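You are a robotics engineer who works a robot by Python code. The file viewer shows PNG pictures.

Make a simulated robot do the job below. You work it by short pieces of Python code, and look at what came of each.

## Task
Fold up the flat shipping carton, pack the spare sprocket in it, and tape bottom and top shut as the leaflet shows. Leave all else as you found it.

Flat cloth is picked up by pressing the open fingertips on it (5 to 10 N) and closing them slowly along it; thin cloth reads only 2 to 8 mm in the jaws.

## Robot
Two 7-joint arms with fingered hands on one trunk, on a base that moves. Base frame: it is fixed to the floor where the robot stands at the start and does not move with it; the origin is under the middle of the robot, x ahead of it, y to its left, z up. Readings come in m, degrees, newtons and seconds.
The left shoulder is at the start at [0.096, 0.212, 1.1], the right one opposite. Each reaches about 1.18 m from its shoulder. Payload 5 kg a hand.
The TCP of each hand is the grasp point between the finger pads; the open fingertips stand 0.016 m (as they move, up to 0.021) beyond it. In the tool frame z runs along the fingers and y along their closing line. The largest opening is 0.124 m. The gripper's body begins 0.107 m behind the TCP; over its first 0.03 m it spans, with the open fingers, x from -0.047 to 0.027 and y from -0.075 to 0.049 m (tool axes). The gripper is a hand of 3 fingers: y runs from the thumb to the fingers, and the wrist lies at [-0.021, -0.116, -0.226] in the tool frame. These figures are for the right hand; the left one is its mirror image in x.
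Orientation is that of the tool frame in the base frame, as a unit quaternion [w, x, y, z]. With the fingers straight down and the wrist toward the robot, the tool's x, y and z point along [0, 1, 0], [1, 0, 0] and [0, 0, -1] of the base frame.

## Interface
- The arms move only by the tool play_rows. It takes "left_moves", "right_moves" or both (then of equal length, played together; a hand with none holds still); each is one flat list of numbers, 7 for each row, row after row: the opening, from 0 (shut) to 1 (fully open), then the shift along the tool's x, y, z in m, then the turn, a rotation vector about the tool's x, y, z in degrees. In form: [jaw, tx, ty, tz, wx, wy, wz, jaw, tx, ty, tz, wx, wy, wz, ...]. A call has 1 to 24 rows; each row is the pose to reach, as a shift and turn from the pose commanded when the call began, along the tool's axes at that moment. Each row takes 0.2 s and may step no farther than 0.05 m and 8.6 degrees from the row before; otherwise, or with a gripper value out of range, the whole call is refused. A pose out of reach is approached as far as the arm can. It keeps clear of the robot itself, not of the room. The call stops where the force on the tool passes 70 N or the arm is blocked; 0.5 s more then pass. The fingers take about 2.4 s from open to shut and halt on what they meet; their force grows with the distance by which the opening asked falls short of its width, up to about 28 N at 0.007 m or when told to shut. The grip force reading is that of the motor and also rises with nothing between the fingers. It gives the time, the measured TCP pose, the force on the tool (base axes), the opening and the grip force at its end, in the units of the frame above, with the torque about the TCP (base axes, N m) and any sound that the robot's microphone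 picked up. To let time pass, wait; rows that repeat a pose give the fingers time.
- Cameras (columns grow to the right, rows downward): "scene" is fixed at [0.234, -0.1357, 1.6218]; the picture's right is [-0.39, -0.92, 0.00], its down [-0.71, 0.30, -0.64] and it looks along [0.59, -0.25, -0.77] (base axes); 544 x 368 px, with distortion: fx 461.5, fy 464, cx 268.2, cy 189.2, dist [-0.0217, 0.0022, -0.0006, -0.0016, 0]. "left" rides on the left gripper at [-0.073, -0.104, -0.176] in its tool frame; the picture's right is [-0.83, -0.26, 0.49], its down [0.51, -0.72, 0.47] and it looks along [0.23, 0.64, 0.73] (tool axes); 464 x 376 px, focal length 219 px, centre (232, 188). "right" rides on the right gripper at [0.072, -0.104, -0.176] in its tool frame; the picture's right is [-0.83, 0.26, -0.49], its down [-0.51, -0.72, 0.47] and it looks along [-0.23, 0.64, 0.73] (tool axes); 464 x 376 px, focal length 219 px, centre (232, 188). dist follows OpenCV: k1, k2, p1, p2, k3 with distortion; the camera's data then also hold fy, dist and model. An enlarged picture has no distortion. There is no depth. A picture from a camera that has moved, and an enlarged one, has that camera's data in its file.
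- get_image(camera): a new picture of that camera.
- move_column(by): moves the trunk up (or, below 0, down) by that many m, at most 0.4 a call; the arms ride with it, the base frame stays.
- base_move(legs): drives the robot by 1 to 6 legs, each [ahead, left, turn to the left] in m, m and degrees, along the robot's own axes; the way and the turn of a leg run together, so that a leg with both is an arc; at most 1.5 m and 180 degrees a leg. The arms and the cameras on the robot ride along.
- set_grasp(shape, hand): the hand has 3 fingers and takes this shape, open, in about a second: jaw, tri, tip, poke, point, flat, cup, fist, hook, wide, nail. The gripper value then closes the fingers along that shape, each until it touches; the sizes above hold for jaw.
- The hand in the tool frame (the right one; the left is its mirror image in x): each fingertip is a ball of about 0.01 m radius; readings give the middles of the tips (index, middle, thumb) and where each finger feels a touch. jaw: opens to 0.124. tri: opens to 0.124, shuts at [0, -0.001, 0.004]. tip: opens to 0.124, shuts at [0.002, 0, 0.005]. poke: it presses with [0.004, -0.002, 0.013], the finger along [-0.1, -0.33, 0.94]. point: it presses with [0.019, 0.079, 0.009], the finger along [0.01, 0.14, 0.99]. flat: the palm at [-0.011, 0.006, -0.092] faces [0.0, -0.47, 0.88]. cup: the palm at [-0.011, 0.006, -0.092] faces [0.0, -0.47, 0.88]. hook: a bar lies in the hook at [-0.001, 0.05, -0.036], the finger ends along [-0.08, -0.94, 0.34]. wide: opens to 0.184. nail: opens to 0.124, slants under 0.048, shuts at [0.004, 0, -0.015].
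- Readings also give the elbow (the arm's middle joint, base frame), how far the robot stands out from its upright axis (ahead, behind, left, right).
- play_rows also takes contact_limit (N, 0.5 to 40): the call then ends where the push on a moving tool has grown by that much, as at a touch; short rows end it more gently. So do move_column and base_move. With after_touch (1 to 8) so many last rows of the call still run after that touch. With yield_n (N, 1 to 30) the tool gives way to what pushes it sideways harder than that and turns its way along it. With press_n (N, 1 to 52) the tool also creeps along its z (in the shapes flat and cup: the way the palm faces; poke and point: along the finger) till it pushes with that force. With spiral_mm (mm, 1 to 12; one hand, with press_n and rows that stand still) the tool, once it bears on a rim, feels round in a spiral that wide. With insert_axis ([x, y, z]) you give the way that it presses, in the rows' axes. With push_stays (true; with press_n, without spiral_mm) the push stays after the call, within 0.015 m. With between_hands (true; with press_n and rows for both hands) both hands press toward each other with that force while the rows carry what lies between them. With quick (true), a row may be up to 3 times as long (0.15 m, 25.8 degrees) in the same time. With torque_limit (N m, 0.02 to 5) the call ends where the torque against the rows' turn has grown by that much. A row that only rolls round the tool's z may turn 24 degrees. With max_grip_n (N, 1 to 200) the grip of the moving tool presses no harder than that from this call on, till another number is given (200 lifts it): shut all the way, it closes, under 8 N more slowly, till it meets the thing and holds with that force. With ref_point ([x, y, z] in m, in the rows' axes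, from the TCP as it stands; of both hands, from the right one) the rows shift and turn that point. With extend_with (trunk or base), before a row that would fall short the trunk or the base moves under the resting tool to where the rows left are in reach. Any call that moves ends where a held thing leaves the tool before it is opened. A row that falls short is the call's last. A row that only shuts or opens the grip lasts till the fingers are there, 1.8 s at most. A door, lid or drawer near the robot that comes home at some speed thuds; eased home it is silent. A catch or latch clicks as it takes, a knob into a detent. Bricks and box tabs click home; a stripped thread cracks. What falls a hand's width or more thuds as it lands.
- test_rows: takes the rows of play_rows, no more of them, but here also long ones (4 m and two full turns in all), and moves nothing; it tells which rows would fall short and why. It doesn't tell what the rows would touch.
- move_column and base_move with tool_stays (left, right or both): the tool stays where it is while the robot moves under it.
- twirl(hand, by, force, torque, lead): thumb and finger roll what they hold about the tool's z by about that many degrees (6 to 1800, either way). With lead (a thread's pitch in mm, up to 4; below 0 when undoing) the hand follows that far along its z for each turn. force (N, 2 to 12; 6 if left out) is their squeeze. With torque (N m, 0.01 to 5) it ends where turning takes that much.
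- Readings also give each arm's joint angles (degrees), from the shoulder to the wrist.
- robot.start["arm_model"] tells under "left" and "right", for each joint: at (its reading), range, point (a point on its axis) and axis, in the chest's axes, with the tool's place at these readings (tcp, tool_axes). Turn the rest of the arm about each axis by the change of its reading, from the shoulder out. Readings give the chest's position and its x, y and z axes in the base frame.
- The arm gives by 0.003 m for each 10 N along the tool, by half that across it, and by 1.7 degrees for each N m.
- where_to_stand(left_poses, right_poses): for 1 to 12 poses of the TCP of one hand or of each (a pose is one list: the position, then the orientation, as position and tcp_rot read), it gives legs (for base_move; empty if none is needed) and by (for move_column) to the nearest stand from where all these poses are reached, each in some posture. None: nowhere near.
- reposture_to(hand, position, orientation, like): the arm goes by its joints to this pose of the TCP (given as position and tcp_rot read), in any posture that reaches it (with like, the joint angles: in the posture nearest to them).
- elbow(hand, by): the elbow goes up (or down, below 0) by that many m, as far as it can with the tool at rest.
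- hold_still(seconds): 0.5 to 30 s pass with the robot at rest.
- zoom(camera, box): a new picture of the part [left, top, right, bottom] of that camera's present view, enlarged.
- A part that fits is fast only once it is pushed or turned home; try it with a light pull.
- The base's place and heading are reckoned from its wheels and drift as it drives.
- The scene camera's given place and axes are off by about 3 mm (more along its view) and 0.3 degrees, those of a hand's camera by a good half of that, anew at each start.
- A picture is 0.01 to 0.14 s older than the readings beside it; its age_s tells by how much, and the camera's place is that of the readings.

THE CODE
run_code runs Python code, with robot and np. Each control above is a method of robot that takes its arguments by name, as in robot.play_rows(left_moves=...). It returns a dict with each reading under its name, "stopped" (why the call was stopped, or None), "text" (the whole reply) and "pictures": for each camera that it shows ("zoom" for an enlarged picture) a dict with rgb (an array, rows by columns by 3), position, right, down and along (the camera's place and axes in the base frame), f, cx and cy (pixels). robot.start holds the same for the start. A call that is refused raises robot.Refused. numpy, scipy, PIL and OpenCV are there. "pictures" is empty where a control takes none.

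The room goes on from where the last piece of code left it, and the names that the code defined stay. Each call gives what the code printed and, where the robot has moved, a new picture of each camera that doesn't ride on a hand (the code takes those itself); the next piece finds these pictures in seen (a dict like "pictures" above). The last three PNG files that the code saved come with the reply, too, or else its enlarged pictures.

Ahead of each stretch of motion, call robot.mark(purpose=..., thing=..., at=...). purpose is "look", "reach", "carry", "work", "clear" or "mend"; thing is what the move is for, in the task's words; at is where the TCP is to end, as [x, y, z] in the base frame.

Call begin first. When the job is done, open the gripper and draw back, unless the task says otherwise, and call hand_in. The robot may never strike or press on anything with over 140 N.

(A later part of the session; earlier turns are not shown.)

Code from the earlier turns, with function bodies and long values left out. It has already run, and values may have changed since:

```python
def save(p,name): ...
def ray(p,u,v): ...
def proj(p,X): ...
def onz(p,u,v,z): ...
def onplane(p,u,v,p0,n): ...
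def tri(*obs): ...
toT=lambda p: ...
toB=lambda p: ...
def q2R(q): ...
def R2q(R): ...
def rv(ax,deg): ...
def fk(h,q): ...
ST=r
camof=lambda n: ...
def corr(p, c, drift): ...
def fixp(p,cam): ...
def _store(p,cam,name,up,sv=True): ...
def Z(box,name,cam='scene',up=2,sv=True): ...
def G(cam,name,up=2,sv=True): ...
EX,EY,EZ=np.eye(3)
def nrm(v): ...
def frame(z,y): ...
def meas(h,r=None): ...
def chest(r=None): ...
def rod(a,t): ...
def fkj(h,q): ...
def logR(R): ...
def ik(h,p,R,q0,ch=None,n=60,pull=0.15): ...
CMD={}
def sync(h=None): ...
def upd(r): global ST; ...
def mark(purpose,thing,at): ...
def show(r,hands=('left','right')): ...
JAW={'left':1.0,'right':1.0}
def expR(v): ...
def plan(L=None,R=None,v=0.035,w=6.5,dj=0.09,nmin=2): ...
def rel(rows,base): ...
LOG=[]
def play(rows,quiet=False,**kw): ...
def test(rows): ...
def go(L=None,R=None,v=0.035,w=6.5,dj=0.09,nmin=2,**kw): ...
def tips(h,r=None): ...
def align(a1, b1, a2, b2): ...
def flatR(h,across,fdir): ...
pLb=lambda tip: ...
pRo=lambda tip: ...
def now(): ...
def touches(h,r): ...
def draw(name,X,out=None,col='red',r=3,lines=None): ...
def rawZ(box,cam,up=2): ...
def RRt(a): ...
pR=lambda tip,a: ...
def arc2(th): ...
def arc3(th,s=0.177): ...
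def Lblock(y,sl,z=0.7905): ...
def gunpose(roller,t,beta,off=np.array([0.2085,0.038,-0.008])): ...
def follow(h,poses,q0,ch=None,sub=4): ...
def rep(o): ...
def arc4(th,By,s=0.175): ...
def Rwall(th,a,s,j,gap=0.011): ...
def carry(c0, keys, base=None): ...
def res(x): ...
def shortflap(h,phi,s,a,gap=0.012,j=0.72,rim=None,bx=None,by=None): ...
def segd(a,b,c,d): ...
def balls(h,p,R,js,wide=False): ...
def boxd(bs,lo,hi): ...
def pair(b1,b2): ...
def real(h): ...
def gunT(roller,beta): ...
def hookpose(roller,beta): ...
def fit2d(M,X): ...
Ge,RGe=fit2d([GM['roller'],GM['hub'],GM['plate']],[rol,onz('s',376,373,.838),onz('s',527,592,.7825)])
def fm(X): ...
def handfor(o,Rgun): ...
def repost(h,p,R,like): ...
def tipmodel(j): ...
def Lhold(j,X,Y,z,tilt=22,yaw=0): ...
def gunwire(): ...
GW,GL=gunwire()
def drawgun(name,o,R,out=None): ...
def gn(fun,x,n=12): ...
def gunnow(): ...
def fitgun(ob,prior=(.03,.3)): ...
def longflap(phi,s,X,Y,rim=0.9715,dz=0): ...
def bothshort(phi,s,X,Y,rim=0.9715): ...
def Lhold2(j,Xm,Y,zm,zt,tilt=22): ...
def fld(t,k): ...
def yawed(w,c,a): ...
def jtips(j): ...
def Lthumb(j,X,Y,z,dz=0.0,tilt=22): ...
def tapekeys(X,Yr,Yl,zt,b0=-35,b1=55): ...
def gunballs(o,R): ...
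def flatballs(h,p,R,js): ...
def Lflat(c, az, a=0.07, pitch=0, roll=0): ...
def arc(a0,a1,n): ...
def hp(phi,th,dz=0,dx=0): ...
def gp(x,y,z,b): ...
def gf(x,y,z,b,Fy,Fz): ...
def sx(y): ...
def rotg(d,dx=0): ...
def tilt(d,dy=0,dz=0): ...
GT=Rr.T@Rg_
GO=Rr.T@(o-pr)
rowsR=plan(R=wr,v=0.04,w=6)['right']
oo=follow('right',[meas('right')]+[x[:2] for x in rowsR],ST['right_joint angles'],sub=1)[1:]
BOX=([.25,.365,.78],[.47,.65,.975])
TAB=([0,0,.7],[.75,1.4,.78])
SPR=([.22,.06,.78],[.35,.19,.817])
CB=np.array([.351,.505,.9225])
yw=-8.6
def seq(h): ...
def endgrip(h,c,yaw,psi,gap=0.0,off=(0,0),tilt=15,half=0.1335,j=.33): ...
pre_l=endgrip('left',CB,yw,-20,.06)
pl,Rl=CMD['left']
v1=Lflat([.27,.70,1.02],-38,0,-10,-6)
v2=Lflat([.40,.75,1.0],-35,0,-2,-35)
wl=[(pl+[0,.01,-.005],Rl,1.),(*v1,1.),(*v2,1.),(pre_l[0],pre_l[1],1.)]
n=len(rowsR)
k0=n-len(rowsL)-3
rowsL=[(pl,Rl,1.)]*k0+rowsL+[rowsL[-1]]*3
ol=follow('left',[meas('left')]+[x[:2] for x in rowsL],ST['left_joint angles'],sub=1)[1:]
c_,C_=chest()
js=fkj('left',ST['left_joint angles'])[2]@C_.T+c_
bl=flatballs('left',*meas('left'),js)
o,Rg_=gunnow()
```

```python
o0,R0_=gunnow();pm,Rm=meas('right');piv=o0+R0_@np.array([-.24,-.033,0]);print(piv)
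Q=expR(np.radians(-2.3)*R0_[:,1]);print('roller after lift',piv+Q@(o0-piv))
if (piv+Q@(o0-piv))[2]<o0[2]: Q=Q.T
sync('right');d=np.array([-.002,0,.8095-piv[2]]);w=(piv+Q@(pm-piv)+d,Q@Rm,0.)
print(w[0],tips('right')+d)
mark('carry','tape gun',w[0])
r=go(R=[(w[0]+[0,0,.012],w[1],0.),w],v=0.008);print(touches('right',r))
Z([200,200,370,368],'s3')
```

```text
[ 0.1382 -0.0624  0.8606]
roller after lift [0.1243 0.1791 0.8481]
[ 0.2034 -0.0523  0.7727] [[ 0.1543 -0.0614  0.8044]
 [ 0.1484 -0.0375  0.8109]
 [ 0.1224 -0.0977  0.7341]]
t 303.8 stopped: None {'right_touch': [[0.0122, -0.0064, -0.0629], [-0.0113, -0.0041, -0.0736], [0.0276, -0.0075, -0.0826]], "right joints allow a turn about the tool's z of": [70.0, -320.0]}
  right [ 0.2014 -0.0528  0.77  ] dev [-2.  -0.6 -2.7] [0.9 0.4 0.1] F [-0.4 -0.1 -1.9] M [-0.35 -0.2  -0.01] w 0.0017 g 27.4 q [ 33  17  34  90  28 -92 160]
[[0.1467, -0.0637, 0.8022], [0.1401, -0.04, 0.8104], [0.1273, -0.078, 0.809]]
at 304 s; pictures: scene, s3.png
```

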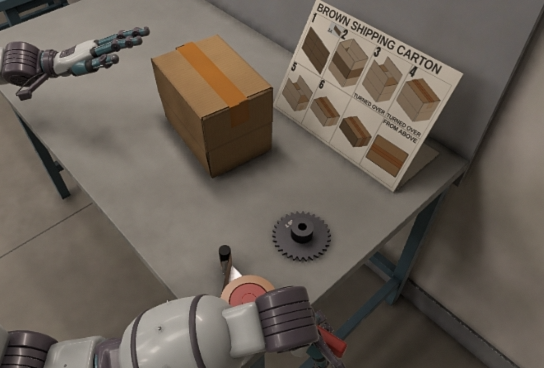

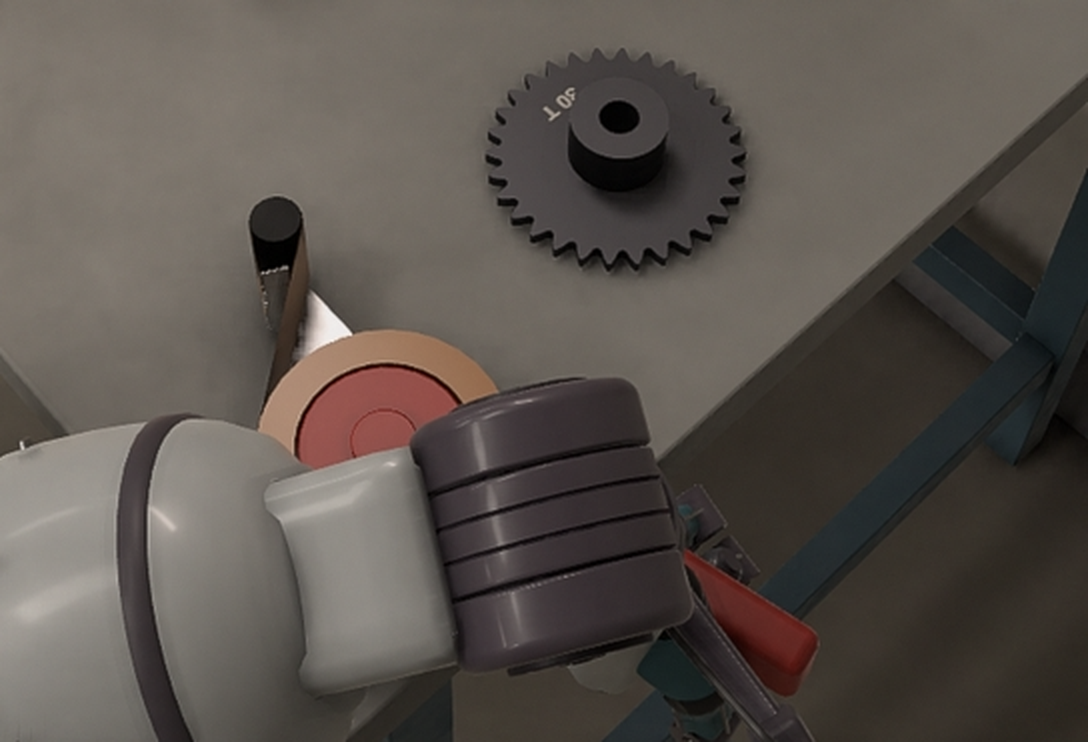

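```python
print(onz('s3',275,219,.836),onz('s3',385,438,.838))
sync('right');p0,R0=CMD['right'];PPARK=(p0.copy(),R0.copy())
mark('clear','tape gun',p0-.085*RGe[:,1]+[0,-.005,.13])
r=play({'right':[(p0,R0,1.0)]});print(tips('right'),touches('right',r))
wv=RGe[:,1]
r=go(R=[(p0-.03*wv+[0,0,-.002],R0,1.),(p0-.075*wv+[0,-.003,.002],R0,1.),(p0-.092*wv+[0,-.01,.05],R0,1.),(p0-.09*wv+[0,-.012,.145],R0,1.)],v=0.025);print(tips('right'),touches('right',r))
Z([200,200,370,368],'s3');G('right','r1')
```

```text
[0.1181 0.1797 0.836 ] [0.0833 0.0633 0.838 ]
t 304.8 stopped: None {'left_mean force': [0.06, 0.27, -0.21], 'right_mean force': [-0.21, 0.11, -0.08], "right joints allow a turn about the tool's z of": [70.0, -320.0]}
  right [ 0.2011 -0.0529  0.7697] dev [-0.3 -0.1 -0.3] [-0.1 -0.5 -0.1] F [-0.1  0.  -1. ] M [ 0.01 -0.03 -0.01] w 0.0397 g 0.0 q [ 32  16  34  90  28 -91 160]
[[ 0.163  -0.0529  0.7409]
 [ 0.1713 -0.0268  0.7405]
 [ 0.1203 -0.0949  0.7286]] []
t 307.4 stopped: None {"right joints allow a turn about the tool's z of": [10.0, -360.0]}
  right [ 0.1119 -0.0808  0.9159] dev [-1.2  1.3  0.9] [-0.1 -0.4  0.1] F [-0.3 -0.6  0.8] M [0.02 0.02 0.01] w 0.0398 g 0.1 q [  30   22   42  107   36 -110  165]
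[[ 0.0737 -0.0809  0.8871]
 [ 0.0833 -0.0545  0.8855]
 [ 0.0311 -0.1229  0.8749]] []
at 307 s; pictures: scene, s3.png, r1.png
```

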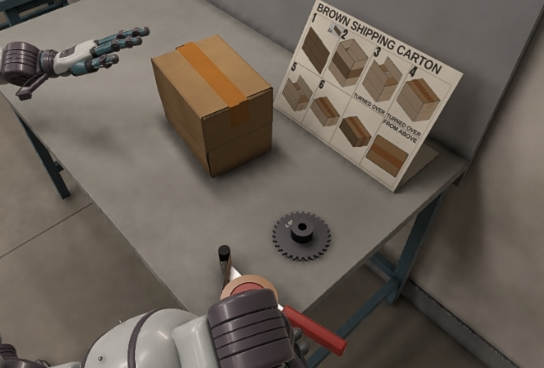

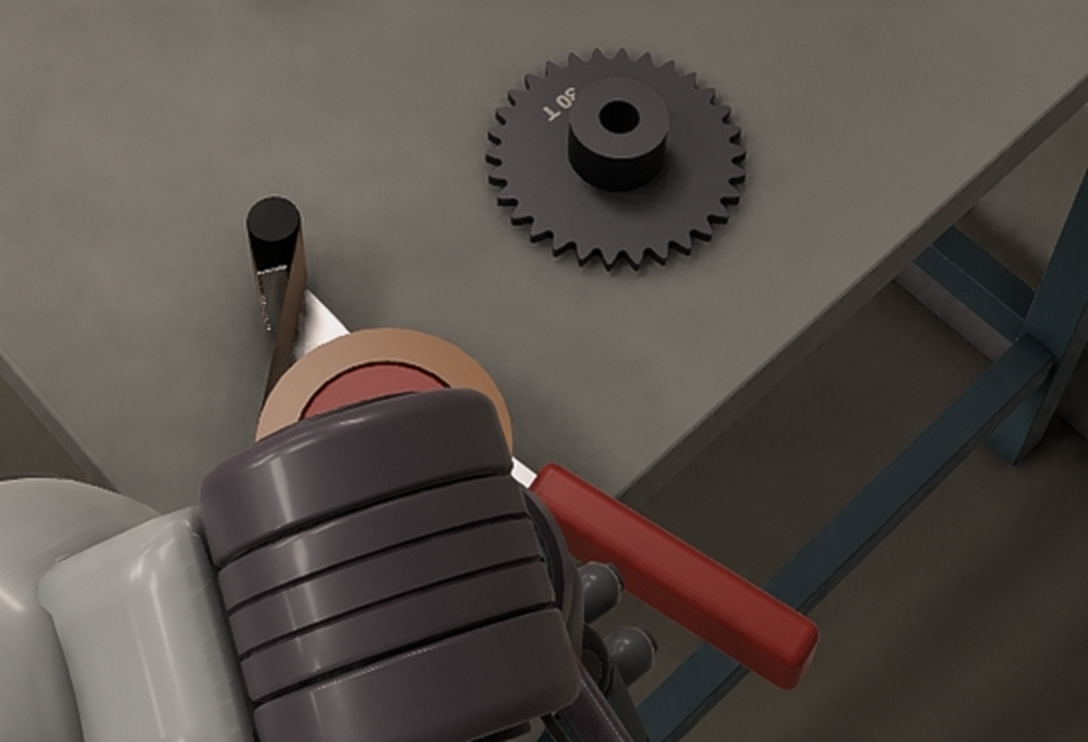

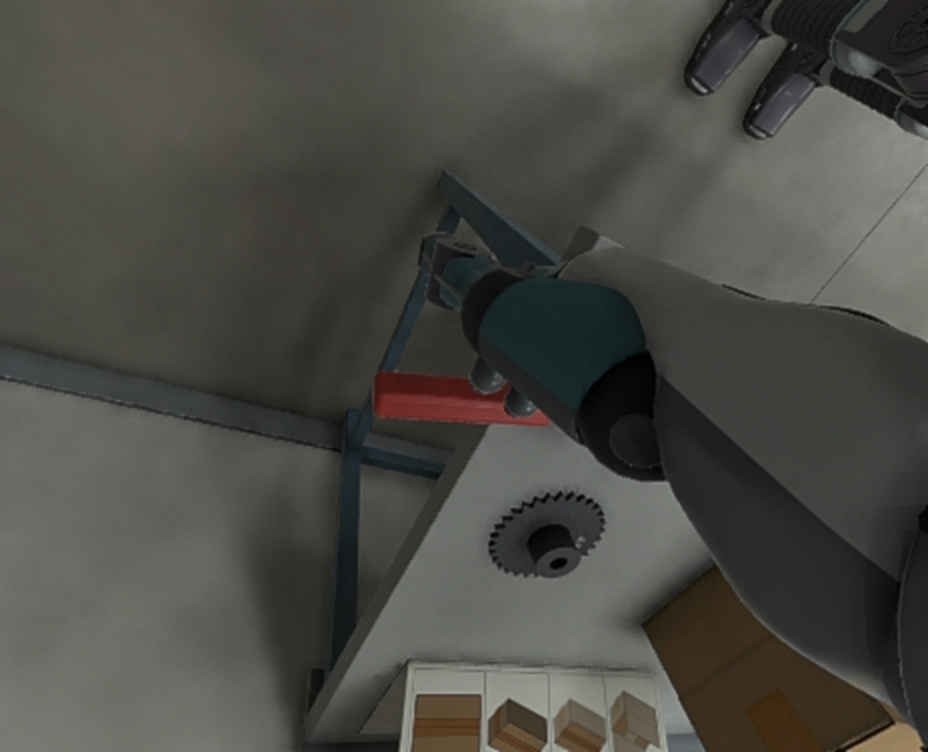

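```python
GP=(np.array([.1175,.1795,.8095]),RGe)
GUNB=[(np.array([.083,.063,.783]),.078),(np.array([.118,.18,.82]),.02),(np.array([.13,-.05,.81]),.022)]
GUNBOX=([.028,.008,.78],[.138,.118,.838])
def tumble1(h,Y1,ps,tl,X1=.345):
    o=[]
    for a,z,f in[(0,.9225,0),(10,.945,.1),(35,.962,.4),(65,.935,.75),(85,.889,.97),(90,.873,1)]:
        c=np.array([CB[0]+(X1-CB[0])*f,CB[1]+(Y1-CB[1])*f,z]);o.append(endgrip(h,c,yw*(1-f),ps+a,0,(0,0),tl))
    return o
def tumble2(h,Y1,ps,tl,X1=.345,X2=.35,up=.03):
    o=[]
    for a,z,f in[(0,.873,0),(8,.888,.1),(30,.897,.35),(60,.883,.7),(84,.843,.96),(90,.8305,1)]:
        v=rv(EY,a)@np.array([-.008,0,up]);o.append(endgrip(h,[X1+(X2-X1)*f,Y1,z],0,ps+a,0,(v[0],v[2]),tl))
    return o
for Y1,ps,tl in[(.505,-10,25),(.54,-10,22)]:
  for h,q0 in(('left',[50,16,-3,63,105,-65,3]),('right',[36,19,7,80,101,-56,9])):
    S=[endgrip(h,CB,yw,ps,.05,tilt=tl)]+tumble1(h,Y1,ps,tl)+tumble2(h,Y1,ps,tl);o=follow(h,[s[:2] for s in S],q0,sub=6);print(h,Y1,ps,tl)
    for i in(0,1,6,7,9,12):
        (p_,R_,j_),x=S[i],o[i];b=balls(h,p_,R_,x[3])
        print('  ',x[0].round(0),'err %.3f m %d'%(x[1],x[2]),'wr',x[3][5].round(2),'elb',x[3][3].round(2),[int(1000*boxd(b,*B)) for B in(TAB,SPR,GUNBOX)],int(1000*pair(b,GUNB[1:])))
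```

```text
left 0.505 -10 25
   [ 49.  23. -11.  75.  92. -56.  -1.] err 0.000 m 46 wr [0.29 0.93 0.98] elb [-0.15  0.96  0.93] [94, 526, 635] 567
   [ 49.  22. -15.  79.  90. -52.   3.] err 0.000 m 45 wr [0.28 0.88 0.98] elb [-0.16  0.95  0.92] [92, 477, 586] 519
   [ 77.  29. -59.  52. 109. -84.  73.] err 0.000 m 31 wr [0.4  0.87 1.  ] elb [-0.02  0.98  1.08] [31, 465, 581] 513
   [ 47.  37. -34.  90.  95. -26.  14.] err 0.000 m 54 wr [0.21 0.87 0.96] elb [-0.19  1.05  0.96] [97, 476, 567] 497
   [ 56.  35. -34.  85.  82. -51.  50.] err 0.000 m 57 wr [0.27 0.87 1.04] elb [-0.13  1.03  0.99] [121, 479, 582] 516
   [ 80.  19. -56.  32. 105. -88.  63.] err 0.000 m 27 wr [0.44 0.87 0.97] elb [0.01 0.9  1.09] [-3, 467, 595] 529
right 0.505 -10 25
   [ 35.  28.  -1.  91.  85. -48.  10.] err 0.000 m 50 wr [0.16 0.12 0.98] elb [-0.27  0.13  0.9 ] [85, 103, 40] 75
   [ 36.  27.  -6.  92.  81. -43.  15.] err 0.000 m 50 wr [0.17 0.17 0.98] elb [-0.26  0.14  0.9 ] [83, 106, 41] 62
   [ 81.  30. -61.  40. 112. -92.  61.] err 0.000 m 23 wr [0.4  0.14 1.  ] elb [-0.03  0.14  1.1 ] [31, 58, 139] 145
   [ 43.  36. -20.  83. 103. -42.  -0.] err 0.000 m 58 wr [0.21 0.14 0.96] elb [-0.23  0.09  0.95] [92, 80, 36] 56
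   [ 54.  35. -23.  78.  87. -62.  36.] err 0.000 m 52 wr [0.27 0.14 1.04] elb [-0.16  0.09  0.99] [121, 121, 96] 107
   [ 87.  15. -52.   7.  98. -97.  45.] err 0.011 m 4 wr [0.43 0.15 0.97] elb [0.03 0.26 1.14] [-3, 56, 165] 158
left 0.54 -10 22
   [ 49.  22. -10.  74.  94. -57.  -3.] err 0.000 m 44 wr [0.29 0.93 0.97] elb [-0.15  0.95  0.93] [86, 526, 635] 568
   [ 48.  21. -13.  77.  92. -53.   1.] err 0.000 m 43 wr [0.28 0.88 0.97] elb [-0.16  0.94  0.92] [83, 477, 587] 520
   [ 76.  32. -57.  54. 109. -83.  73.] err 0.000 m 31 wr [0.39 0.9  1.  ] elb [-0.04  1.    1.08] [30, 501, 614] 544
   [ 42.  33. -24.  87.  99. -34.   6.] err 0.000 m 56 wr [0.21 0.9  0.95] elb [-0.21  1.03  0.94] [80, 511, 601] 531
   [ 52.  33. -26.  84.  83. -55.  45.] err 0.000 m 56 wr [0.27 0.9  1.03] elb [-0.15  1.03  0.97] [120, 513, 615] 548
   [ 78.  23. -54.  35. 105. -87.  64.] err 0.000 m 28 wr [0.43 0.9  0.96] elb [-0.    0.93  1.08] [-3, 502, 627] 560
right 0.54 -10 22
   [ 35.  26.   1.  89.  88. -49.   8.] err 0.000 m 49 wr [0.16 0.11 0.97] elb [-0.27  0.15  0.9 ] [76, 96, 32] 66
   [ 36.  25.  -4.  91.  84. -44.  12.] err 0.000 m 48 wr [0.17 0.16 0.97] elb [-0.26  0.15  0.89] [73, 96, 34] 53
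   [ 78.  31. -58.  47. 111. -87.  68.] err 0.000 m 27 wr [0.39 0.18 1.  ] elb [-0.04  0.13  1.09] [30, 78, 130] 131
   [ 43.  32. -19.  83. 102. -41.   0.] err 0.000 m 55 wr [0.21 0.18 0.95] elb [-0.23  0.11  0.93] [79, 69, 26] 36
   [ 53.  33. -23.  80.  86. -60.  39.] err 0.000 m 55 wr [0.27 0.18 1.03] elb [-0.17  0.11  0.97] [120, 131, 85] 90
   [ 82.  19. -54.  22. 104. -92.  55.] err 0.000 m 19 wr [0.43 0.18 0.96] elb [0.01 0.22 1.1 ] [-3, 75, 144] 136
at 307 s; pictures: none, as the robot has not moved
```

```python
YAW=0
for X,Yc in[(.33,.53),(.37,.53),(.33,.505)]:
    Yr,Yl,zt=Yc-.1335,Yc+.1335,.887
    K=[((X,Yr-.012,zt-.052),-30),((X,Yr-.012,zt),-20),((X,Yr+.05,zt+.012),6),((X,Yc+.03,zt+.012),18),((X,Yl,zt+.012),32),((X,Yl+.012,zt-.047),55),((X,Yl+.012,zt-.047),33)]
    poses=[handfor(o_,gunT(0,b)) for o_,b in K];o=follow('right',poses,[41,20,2,92,95,-25,79]);print(X,Yc)
    for (p_,R_),x in zip(poses,o):
        b=balls('right',p_,R_,x[3]);g=GW@(R_@GT).T+p_+R_@GO
        print('  ',x[0].round(0),'err %.3f m %d'%(x[1],x[2]),'wr',x[3][5].round(2),'elb',x[3][3].round(2),int(1000*boxd(b,*TAB)),int(1000*(g[:,2].min()-.78)))
for h,q0 in(('left',[50,16,-3,63,105,-65,3]),('right',[36,19,7,80,101,-56,9])):
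    S=tumble1(h,.53,-12,22,.335)+tumble2(h,.53,-12,22,.335,.335,.025);o=follow(h,[s[:2] for s in S],q0,sub=6);print(h)
    for i in(0,5,6,11):
        (p_,R_,j_),x=S[i],o[i];b=balls(h,p_,R_,x[3])
        print('  ',x[0].round(0),'err %.3f m %d'%(x[1],x[2]),'wr',x[3][5].round(2),'elb',x[3][3].round(2),[int(1000*boxd(b,*B)) for B in(TAB,SPR,GUNBOX)],int(1000*pair(b,GUNB[1:])))
```

```text
0.33 0.53
   [ 34.  15.   4.  93. 100. -28.  62.] err 0.000 m 37 wr [0.16 0.19 0.96] elb [-0.27  0.23  0.86] 57 42
   [ 37.  24.  -5. 101.  77. -22.  86.] err 0.000 m 42 wr [0.16 0.21 1.05] elb [-0.25  0.16  0.89] 116 95
   [ 43.  15. -14. 109.  34. -39.  98.] err 0.000 m 35 wr [0.16 0.36 1.12] elb [-0.2   0.24  0.89] 136 107
   [ 49.   7. -28. 106.  10. -45. 108.] err 0.000 m 30 wr [0.16 0.52 1.13] elb [-0.15  0.31  0.9 ] 124 107
   [ 59.   1. -46.  95.  -7. -52. 118.] err 0.000 m 24 wr [0.16 0.68 1.13] elb [-0.09  0.37  0.94] 116 107
   [ 65.  -3. -62.  80. -14. -57. 117.] err 0.000 m 20 wr [0.16 0.78 1.05] elb [-0.06  0.41  0.97] 133 48
   [ 58.   1. -50.  91. -11. -48. 123.] err 0.000 m 24 wr [0.16 0.7  1.07] elb [-0.1   0.37  0.93] 113 48
0.37 0.53
   [ 39.  13.   4.  87. 101. -30.  59.] err 0.000 m 36 wr [0.2  0.19 0.96] elb [-0.23  0.24  0.87] 58 42
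   [ 42.  23.  -7.  95.  81. -22.  81.] err 0.000 m 45 wr [0.2  0.21 1.05] elb [-0.22  0.17  0.9 ] 117 95
   [ 47.  15. -15. 102.  36. -37.  97.] err 0.000 m 37 wr [0.2  0.36 1.12] elb [-0.17  0.24  0.9 ] 136 107
   [ 53.   7. -29.  99.  12. -42. 107.] err 0.000 m 29 wr [0.2  0.52 1.13] elb [-0.13  0.31  0.92] 116 107
   [ 63.   1. -46.  89.  -4. -49. 118.] err 0.000 m 23 wr [0.2  0.68 1.13] elb [-0.07  0.37  0.96] 125 107
   [ 69.  -4. -62.  73. -12. -53. 118.] err 0.000 m 19 wr [0.2  0.78 1.05] elb [-0.04  0.42  1.  ] 150 48
   [ 61.   1. -49.  84.  -9. -44. 123.] err 0.000 m 23 wr [0.2  0.7  1.07] elb [-0.08  0.37  0.95] 120 48
0.33 0.505
   [ 34.  15.   7.  92. 100. -31.  62.] err 0.000 m 37 wr [0.16 0.16 0.96] elb [-0.27  0.23  0.86] 58 42
   [ 37.  24.  -2. 100.  82. -25.  81.] err 0.000 m 43 wr [0.16 0.19 1.05] elb [-0.26  0.16  0.89] 116 95
   [ 43.  17. -12. 108.  38. -39.  97.] err 0.000 m 35 wr [0.16 0.34 1.12] elb [-0.2   0.23  0.89] 138 107
   [ 48.   8. -26. 107.  13. -45. 105.] err 0.000 m 31 wr [0.16 0.5  1.13] elb [-0.16  0.3   0.9 ] 127 107
   [ 58.   3. -44.  97.  -5. -52. 115.] err 0.000 m 25 wr [0.16 0.66 1.13] elb [-0.1   0.35  0.94] 114 107
   [ 63.  -1. -60.  83. -14. -57. 115.] err 0.000 m 22 wr [0.16 0.76 1.05] elb [-0.07  0.39  0.96] 126 48
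   [ 56.   3. -48.  93.  -9. -47. 120.] err 0.000 m 26 wr [0.16 0.67 1.07] elb [-0.11  0.35  0.93] 112 48
left
   [ 48.  20. -13.  77.  93. -53.  -2.] err 0.000 m 43 wr [0.28 0.88 0.96] elb [-0.16  0.93  0.92] [80, 478, 586] 520
   [ 74.  33. -56.  58. 108. -81.  75.] err 0.000 m 34 wr [0.38 0.89 1.  ] elb [-0.05  1.01  1.07] [31, 490, 601] 532
   [ 40.  33. -23.  89. 100. -32.   3.] err 0.000 m 55 wr [0.2  0.89 0.94] elb [-0.22  1.02  0.93] [71, 500, 589] 517
   [ 75.  27. -54.  46. 106. -83.  68.] err 0.000 m 32 wr [0.4  0.89 0.97] elb [-0.03  0.97  1.06] [-2, 491, 610] 542
right
   [ 35.  25.  -4.  91.  85. -44.   8.] err 0.000 m 47 wr [0.17 0.16 0.96] elb [-0.27  0.16  0.89] [70, 92, 33] 50
   [ 77.  33. -58.  51. 110. -86.  67.] err 0.000 m 29 wr [0.38 0.17 1.  ] elb [-0.06  0.11  1.08] [31, 70, 124] 128
   [ 40.  31. -16.  84. 104. -42.  -4.] err 0.000 m 54 wr [0.2  0.17 0.94] elb [-0.24  0.11  0.93] [70, 61, 19] 33
   [ 78.  26. -56.  36. 107. -88.  60.] err 0.000 m 26 wr [0.4  0.17 0.97] elb [-0.03  0.17  1.08] [-2, 58, 116] 115
at 307 s; pictures: none, as the robot has not moved
```

```python
def fkT(h,q):
    c_,C_=chest();p_,R_,js,_=fkj(h,q);return C_@p_+c_,C_@R_,js@C_.T+c_
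def jointpath(h,q1,target,n=8,bump=(0,0,0),lead=None):
    q0=np.array(ST[h+'_joint angles'],float);p0,R0=CMD[h];pa,Ra,_=fkT(h,q0);pb,Rb,_=fkT(h,q1);out=[]
    for f in np.arange(1,n+1)/n:
        g=np.full(7,f)
        if lead is not None: g=f**np.array(lead)
        p_,R_,_=fkT(h,q0+(np.array(q1)-q0)*g)
        out.append((p_+(p0-pa)*(1-f)+(target[0]-pb)*f+np.array(bump)*np.sin(np.pi*f**.7),expR((1-f)*logR(R0@Ra.T)+f*logR(target[1]@Rb.T))@R_))
    return out
sync()
PS,TL=-12,22
tl_=endgrip('left',CB,yw,PS,.055,tilt=TL);tr_=endgrip('right',CB,yw,PS,.055,tilt=TL)
q1=ik('left',tl_[0],tl_[1],[49,22,-10,74,94,-57,-3])[0]
wl=[(*x,1.) for x in jointpath('left',q1,tl_,8,(-.02,.06,.03),[1,1,1,1.2,1,.6,1])]
q2=ik('right',tr_[0],tr_[1],[35,26,1,89,88,-49,8])[0]
wr=[(*x,max(.33,1-.12*(i+1))) for i,x in enumerate(jointpath('right',q2,tr_,8,(0,0,.07)))]
rows=plan(L=wl,R=wr,v=0.035,w=6.5)
ol=follow('left',[meas('left')]+[x[:2] for x in rows['left']],ST['left_joint angles'],sub=1)[1:];orr=follow('right',[meas('right')]+[x[:2] for x in rows['right']],ST['right_joint angles'],sub=1)[1:]
for i in range(0,len(ol),2):
    b=flatballs('left',*rows['left'][i][:2],ol[i][3]);p_,R_,j_=rows['right'][i];b2=balls('right',p_,R_,orr[i][3])+[(p_+R_@[0,s*.07,0],.015) for s in(-1,1)]
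    print(ol[i][0].round(0),[int(1000*boxd(b,*B)) for B in(BOX,TAB)],'|',orr[i][0].round(0),p_.round(2),[int(1000*boxd(b2,*B)) for B in(BOX,TAB,SPR,GUNBOX)],int(1000*pair(b2,GUNB[1:])))
test(rows)
```

```text
[ 31.  47. -33. 115.  19.  -4.  31.] [35, 127] | [  28.   25.   40.  107.   40. -107.  167.] [ 0.12 -0.08  0.92] [440, 84, 169, 56] 30
[ 31.  50. -32. 115.  22.  -9.  33.] [34, 139] | [  25.   31.   35.  108.   49. -102.  164.] [ 0.14 -0.05  0.95] [416, 99, 147, 56] 39
[ 33.  52. -32. 115.  25. -16.  36.] [41, 153] | [ 23.  38.  29. 107.  58. -93. 159.] [ 0.17 -0.03  0.97] [384, 115, 127, 63] 65
[ 36.  54. -34. 113.  30. -17.  37.] [58, 161] | [ 22.  43.  24. 107.  64. -85. 152.] [0.2  0.01 0.99] [347, 129, 114, 83] 97
[ 40.  55. -36. 111.  35. -19.  38.] [73, 169] | [ 22.  47.  19. 106.  69. -77. 142.] [0.22 0.04 1.01] [312, 142, 111, 111] 132
[ 44.  57. -40. 108.  41. -19.  38.] [87, 172] | [ 23.  50.  14. 105.  73. -71. 131.] [0.24 0.07 1.02] [278, 154, 117, 133] 148
[ 49.  57. -45. 105.  49. -20.  37.] [95, 169] | [ 25.  51.   9. 104.  76. -65. 119.] [0.25 0.1  1.02] [244, 161, 124, 144] 167
[ 54.  58. -50. 102.  59. -19.  33.] [99, 159] | [ 27.  50.   5. 102.  79. -60. 105.] [0.27 0.14 1.02] [211, 168, 131, 158] 189
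[ 58.  57. -54.  98.  73. -18.  25.] [100, 151] | [ 30.  49.   2. 101.  81. -56.  91.] [0.28 0.17 1.02] [178, 174, 137, 166] 194
[ 59.  55. -54.  94.  87. -20.  16.] [94, 143] | [ 32.  46.  -0.  99.  84. -53.  76.] [0.29 0.2  1.01] [144, 175, 138, 148] 186
[ 56.  50. -46.  89.  97. -26.   6.] [83, 139] | [ 33.  42.  -2.  97.  86. -50.  59.] [0.29 0.23 1.  ] [110, 165, 138, 121] 178
[ 53.  44. -37.  84. 102. -34.   0.] [69, 139] | [ 34.  38.  -2.  95.  87. -49.  42.] [0.3  0.26 0.98] [77, 137, 137, 93] 148
[ 50.  35. -27.  79. 103. -43.  -3.] [55, 114] | [ 34.  33.  -2.  92.  89. -48.  24.] [0.31 0.28 0.95] [54, 106, 119, 62] 108
[ 50.  27. -18.  74. 103. -51.  -6.] [45, 93] | [ 34.  28.  -1.  89.  91. -47.   7.] [0.32 0.3  0.93] [37, 79, 98, 34] 73
test 28 rows: every row is in reach
left fingertips at the last pose, as now bent (base frame): [[1.358, -0.426, 0.975], [1.367, -0.443, 0.947], [1.359, -0.368, 1.007]]
right fingertips at the last pose, as now bent (base frame): [[0.91, -0.44, 0.95], [0.909, -0.45, 0.924], [0.901, -0.447, 1.01]]
at 307 s; pictures: scene
```

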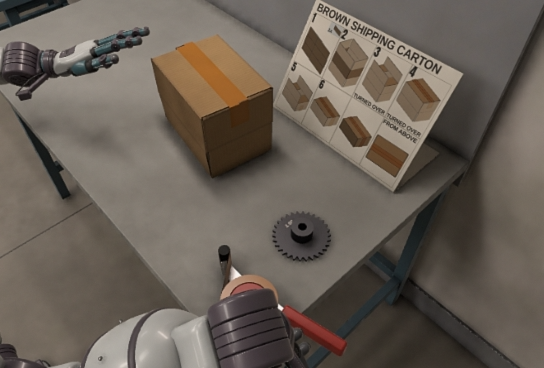

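```python
def shape(h,s):
    r=upd(robot.set_grasp(shape=s,hand=h));JAW[h]=1.0;LOG.append(r['text']);return r
mark('reach','carton, to turn it upright',tr_[0])
shape('right','jaw')
r=play(rows)
shape('left','jaw')
Z([140,20,320,180],'s4');G('left','l1');G('right','r1')
```

```text
t 315.1 stopped: None {"left joints allow a turn about the tool's z of": [70.0, -160.0], "right joints allow a turn about the tool's z of": [180.0, -150.0]}
  left [0.3803 0.7054 0.9252] dev [-0.7 -0.1  1.2] [0.  0.2 0.3] F [0.5 0.8 0.5] M [-0.03  0.03 -0.01] w 0.1189 g 0.0 q [ 57  38 -39  74 127 -38 -14]
  right [0.3231 0.303  0.9224] dev [ 2.7 -1.6 -1.6] [-0.3  0.1 -0.2] F [-1.1 -0.1 -0.6] M [ 0.06 -0.04 -0.03] w 0.0402 g 0.0 q [ 36  14  13  88  78 -60   2]
at 316 s; pictures: scene, s4.png, l1.png, r1.png
```

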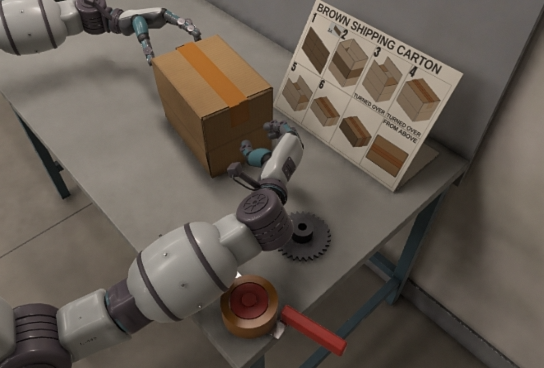

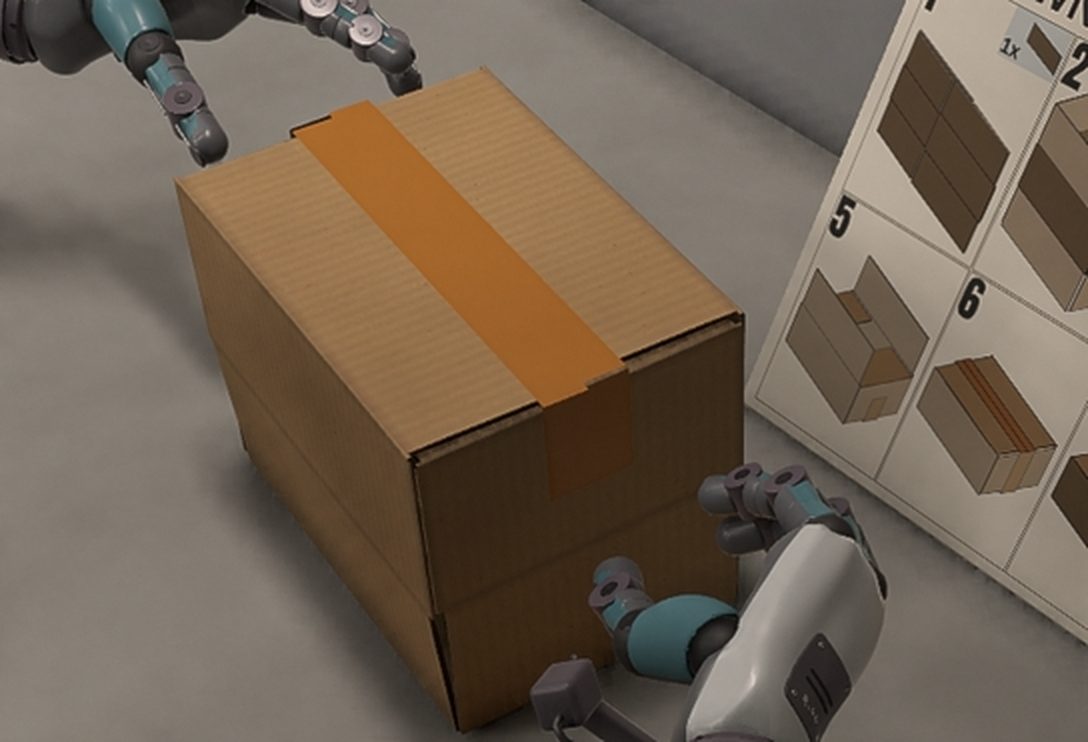

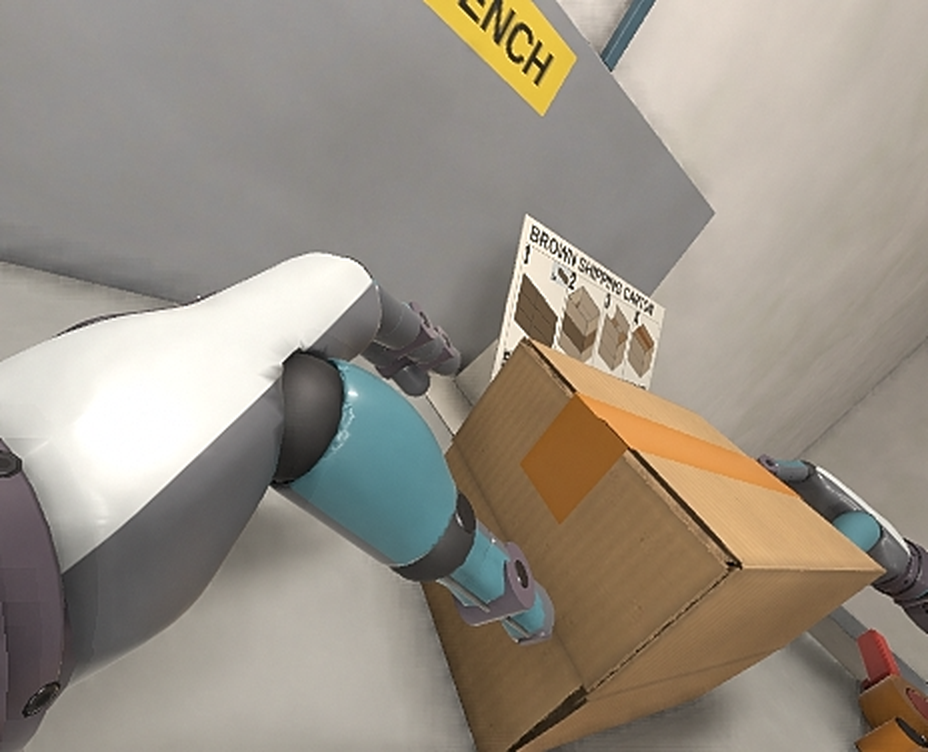

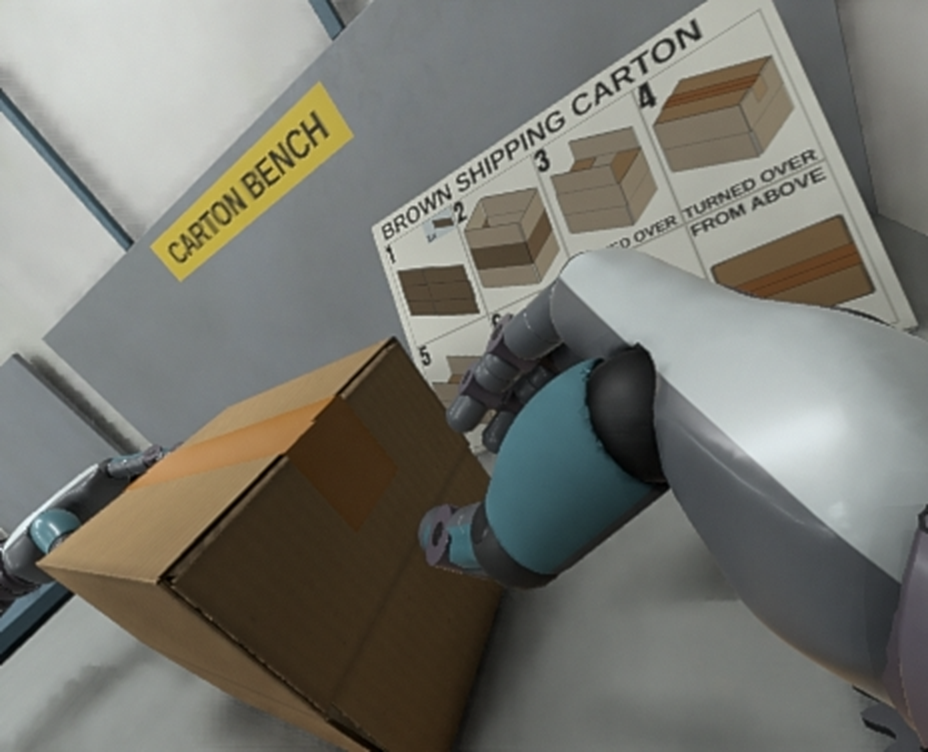

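```python
print('gun clearance',boxd(real('right'),*GUNBOX),pair(real('right'),GUNB[1:]))
sync()
wl=[endgrip('left',CB,yw,PS,.02,tilt=TL),endgrip('left',CB,yw,PS,-.003,tilt=TL)]
wr=[endgrip('right',CB,yw,PS,.02,tilt=TL),endgrip('right',CB,yw,PS,-.003,tilt=TL)]
r=go(L=wl,R=wr,v=0.008,dj=.08);print(touches('left',r),touches('right',r),boxd(real('right'),*GUNBOX))
```

```text
gun clearance 0.02392025640780321 0.04717123812854429
t 319.3 stopped: None {'left_touch': [[-0.0131, 0.0301, 0.0151], None, None], 'right_touch': [[0.0126, 0.0301, 0.0158], None, None], "left joints allow a turn about the tool's z of": [80.0, -170.0], "right joints allow a turn about the tool's z of": [170.0, -160.0]}
  left [0.3758 0.6562 0.9246] dev [3.5 8.  0.6] [0. 0. 1.] F [ 2.8 15.7  1.1] M [-0.18  0.03  0.44] w 0.0423 g 0.1 q [ 58  37 -42  77 124 -33 -11]
  right [0.3304 0.3573 0.9253] dev [ 1.3 -4.7  1.3] [ 0.3 -0.4 -1. ] F [ -2.2 -15.1   1. ] M [ 0.2  -0.04 -0.46] w 0.0406 g 0.1 q [ 36  13   8  91  76 -55   6]
[[0.4011, 0.6337, 0.9372], None, None] [[0.3614, 0.3716, 0.9375], None, None] 0.04175610053831871
at 319 s; pictures: scene
```

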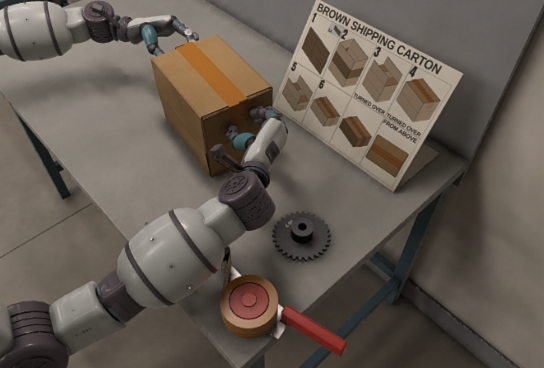

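```python
nY=rv(EZ,yw)@EY
for h in('left','right'): print(h,((tips(h)-CB)@nY).round(4),ST[h+'_fingertips'])
def endgrip(h,c,yaw,psi,gap=0.0,off=(0,0),tilt=22,half=0.1325,j=.33):
    sg=1 if h=='right' else -1;Qy=rv(EZ,yaw);z=sg*EY;y=rv(EY,psi)@EX;R_=frame(z,y)@rv(EY,-tilt*sg)
    i_=np.array([.0085*sg,.0305,.006]);t_=np.array([0,-.031,.0035]);d=R_@(i_-t_);ax=np.cross(d,z);ax/=np.linalg.norm(ax)
    R_=expR(-ax*np.arcsin(d@z/np.linalg.norm(d)))@R_
    pt=np.array([off[0],-sg*(half+gap),off[1]])
    return (np.array(c)+Qy@(pt-z*0.0105-R_@(i_+t_)/2),Qy@R_,j)
SQ=-.0045
wl=[endgrip('left',CB,yw,PS,SQ)];wr=[endgrip('right',CB,yw,PS,SQ)]
for h,w in(('left',wl[0]),('right',wr[0])): print(((np.array(ST[h+'_fingertips'])@w[1].T+w[0]-CB)@nY).round(4),np.degrees(logR(w[1]@CMD[h][1].T)).round(1))
r=go(L=wl,R=wr,v=0.003,w=2);print(touches('left',r),touches('right',r))
```

```text
left [0.1467 0.1547 0.1505] [[-0.0085, 0.0295, 0.0041], [0.0157, 0.03, 0.0053], [0.0005, -0.0308, 0.0025]]
right [-0.1428 -0.1506 -0.1447] [[0.0083, 0.029, 0.0041], [-0.0152, 0.0294, 0.0051], [0.0002, -0.0307, 0.0041]]
[0.1402 0.1479 0.1396] [-1.6  0.2  4.8]
[-0.1402 -0.1479 -0.1379] [ 1.6 -0.2 -4.8]
t 321.2 stopped: None {'left_touch': [[-0.0137, 0.0296, 0.0158], None, [-0.003, -0.0309, 0.0158]], 'right_touch': [None, None, [0.0043, -0.0321, 0.0154]], "left joints allow a turn about the tool's z of": [90.0, -180.0], "right joints allow a turn about the tool's z of": [160.0, -170.0]}
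  left [0.3751 0.6569 0.9242] dev [2.3 9.1 3.9] [ 0.2 -0.1 -0.3] F [ 3.6 16.8  4.5] M [ 0.14  0.11 -0.49] w 0.0399 g 0.1 q [ 56  37 -42  79 124 -28 -10]
  right [0.3279 0.3563 0.9243] dev [-1.6 -5.8  4. ] [0.2 0.4 0.5] F [ -3.4 -15.3   4.8] M [-0.01  0.18  0.5 ] w 0.0407 g 0.2 q [ 34  14   7  93  74 -51   9]
[[0.4012, 0.6355, 0.9375], None, [0.3445, 0.6431, 0.9151]] [None, None, [0.3013, 0.379, 0.9166]]
at 321 s; pictures: scene
```

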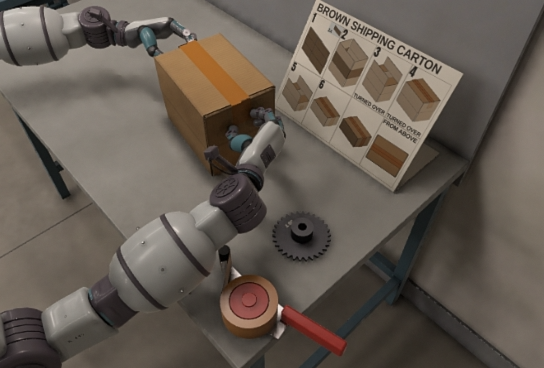

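```python
TI={'left':(np.array([-.0085,.0295,.0041]),np.array([.0005,-.0308,.0028])),'right':(np.array([.0083,.029,.0041]),np.array([.0002,-.0307,.0041]))}
def endgrip(h,c,yaw,psi,gap=0.0,off=(0,0),tilt=22,half=0.1325,j=.33):
    sg=1 if h=='right' else -1;Qy=rv(EZ,yaw);z=sg*EY;y=rv(EY,psi)@EX;R_=frame(z,y)@rv(EY,-tilt*sg)
    i_,t_=TI[h];d=R_@(i_-t_);ax=np.cross(d,z);ax/=np.linalg.norm(ax)
    R_=expR(-ax*np.arcsin((d@z-.0004)/np.linalg.norm(d)))@R_
    pt=np.array([off[0],-sg*(half+gap),off[1]])
    return (np.array(c)+Qy@(pt-z*0.0105-R_@(i_+t_)/2),Qy@R_,j)
SQ=-.002
up_=np.array([0,0,.012])
r=go(L=[endgrip('left',CB+up_,yw,PS,SQ)],R=[endgrip('right',CB+up_,yw,PS,SQ)],v=0.004,w=2);print(touches('left',r),touches('right',r))
Z([140,20,320,180],'s4')
```

```text
t 322.7 stopped: None {'left_touch': [[-0.0136, 0.0247, 0.0166], None, [-0.0015, -0.0291, 0.015]], 'right_touch': [[0.0133, 0.0326, 0.0158], None, [0.0073, -0.0399, 0.0171]], "left joints allow a turn about the tool's z of": [90.0, -180.0], "right joints allow a turn about the tool's z of": [170.0, -160.0]}
  left [0.3759 0.6539 0.932 ] dev [ 2.3  4.9 -0.2] [ 0.4 -0.1 -0.2] F [-0.1 11.1 -1.2] M [ 0.07 -0.   -0.23] w 0.0382 g 5.9 q [ 57  38 -43  80 123 -29  -8]
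  right [0.3309 0.3549 0.9334] dev [ 0.7 -5.2  1.2] [ 0.4 -0.  -0.2] F [  0.2 -11.2  -0.2] M [ 0.06 -0.08 -0.19] w 0.0418 g 0.0 q [ 35  14   7  92  76 -52   9]
[[0.3969, 0.6316, 0.9437], None, [0.3472, 0.6418, 0.922]] [[0.3647, 0.3679, 0.9468], None, [0.2962, 0.3808, 0.9259]]
at 323 s; pictures: scene, s4.png
```

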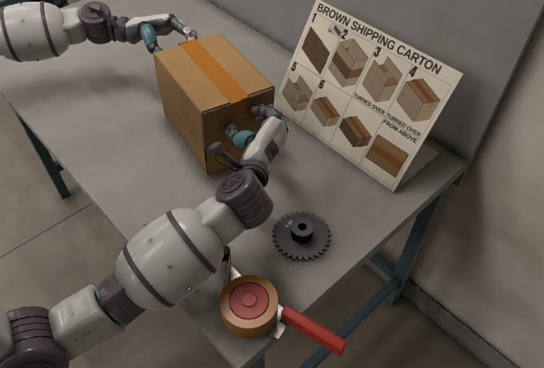

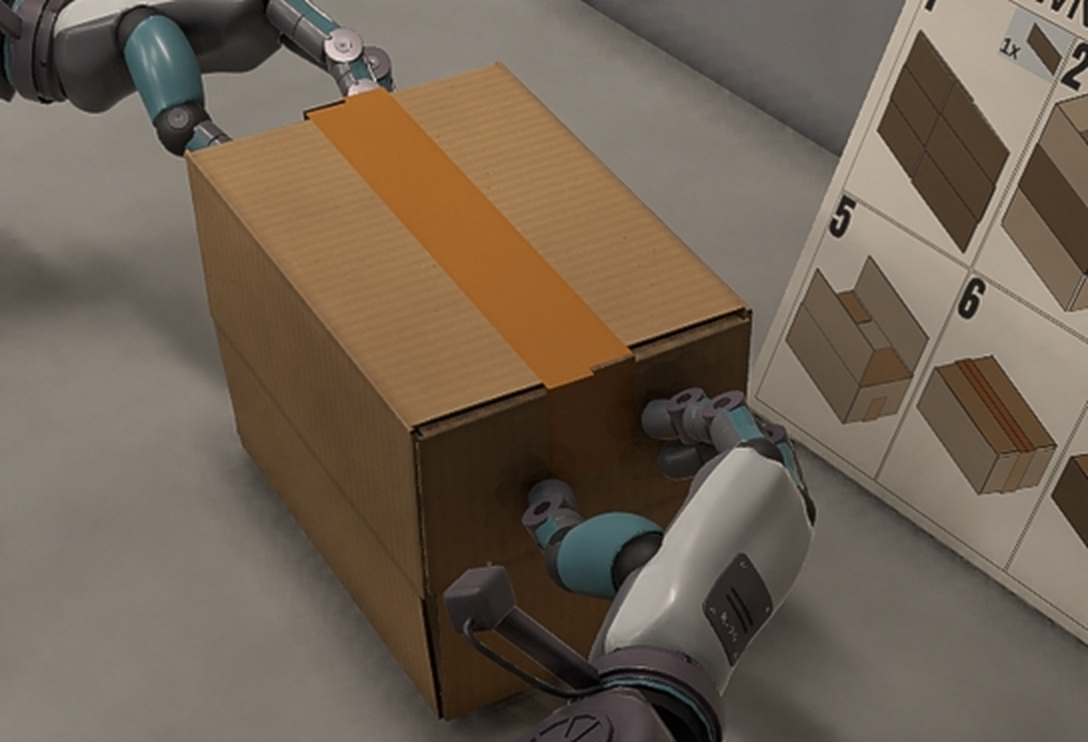

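```python
def t1(h):
    o=[]
    for a,z,f in[(6,.948,.05),(20,.964,.22),(35,.967,.4),(50,.958,.6),(65,.937,.78),(78,.909,.92),(87,.886,1),(90,.8745,1)]:
        c=np.array([CB[0]+(.335-CB[0])*f,CB[1]+(.53-CB[1])*f,z]);o.append(endgrip(h,c,yw*(1-f),PS+a,SQ))
    return o
rows=plan(L=t1('left'),R=t1('right'),v=0.012,w=5);test(rows)
mark('carry','carton, turned onto its side',rows['right'][-1][0])
r=play(rows);print(touches('left',r),touches('right',r))
Z([120,20,320,200],'s4');G('left','l1');G('right','r1')
```

```text
test 21 rows: every row is in reach
left fingertips at the last pose, as now bent (base frame): [[1.27, -0.298, 0.851], [1.271, -0.275, 0.844], [1.266, -0.279, 0.899]]
right fingertips at the last pose, as now bent (base frame): [[1.006, -0.392, 0.844], [0.991, -0.375, 0.841], [0.999, -0.375, 0.907]]
t 327.4 stopped: None {'left_touch': [[-0.0125, 0.0252, 0.0148], None, [-0.0018, -0.037, 0.0157]], 'right_touch': [[0.0138, 0.0289, 0.0155], None, [0.0031, -0.0362, 0.0164]], "left joints allow a turn about the tool's z of": [130.0, -50.0], "right joints allow a turn about the tool's z of": [40.0, -110.0]}
  left [0.3355 0.6817 0.8751] dev [2.9 6.  1.4] [ 0.2 -0.1  0.1] F [ 1.  11.1  3.6] M [-0.12 -0.01  0.04] w 0.0404 g 0.3 q [ 86  38 -82  62 124 -70  74]
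  right [0.3332 0.3783 0.8726] dev [ 0.5 -5.2 -0.8] [-0.1 -0.2 -0.4] F [ -0.1 -12.1  -0.8] M [-0.09 -0.04 -0.06] w 0.0398 g 0.1 q [  64   19  -12   54   69 -105   70]
[[0.3472, 0.6652, 0.8505], None, [0.3241, 0.6639, 0.9093]] [[0.3465, 0.3965, 0.845], None, [0.3228, 0.3964, 0.9066]]
at 327 s; pictures: scene, s4.png, l1.png, r1.png
```

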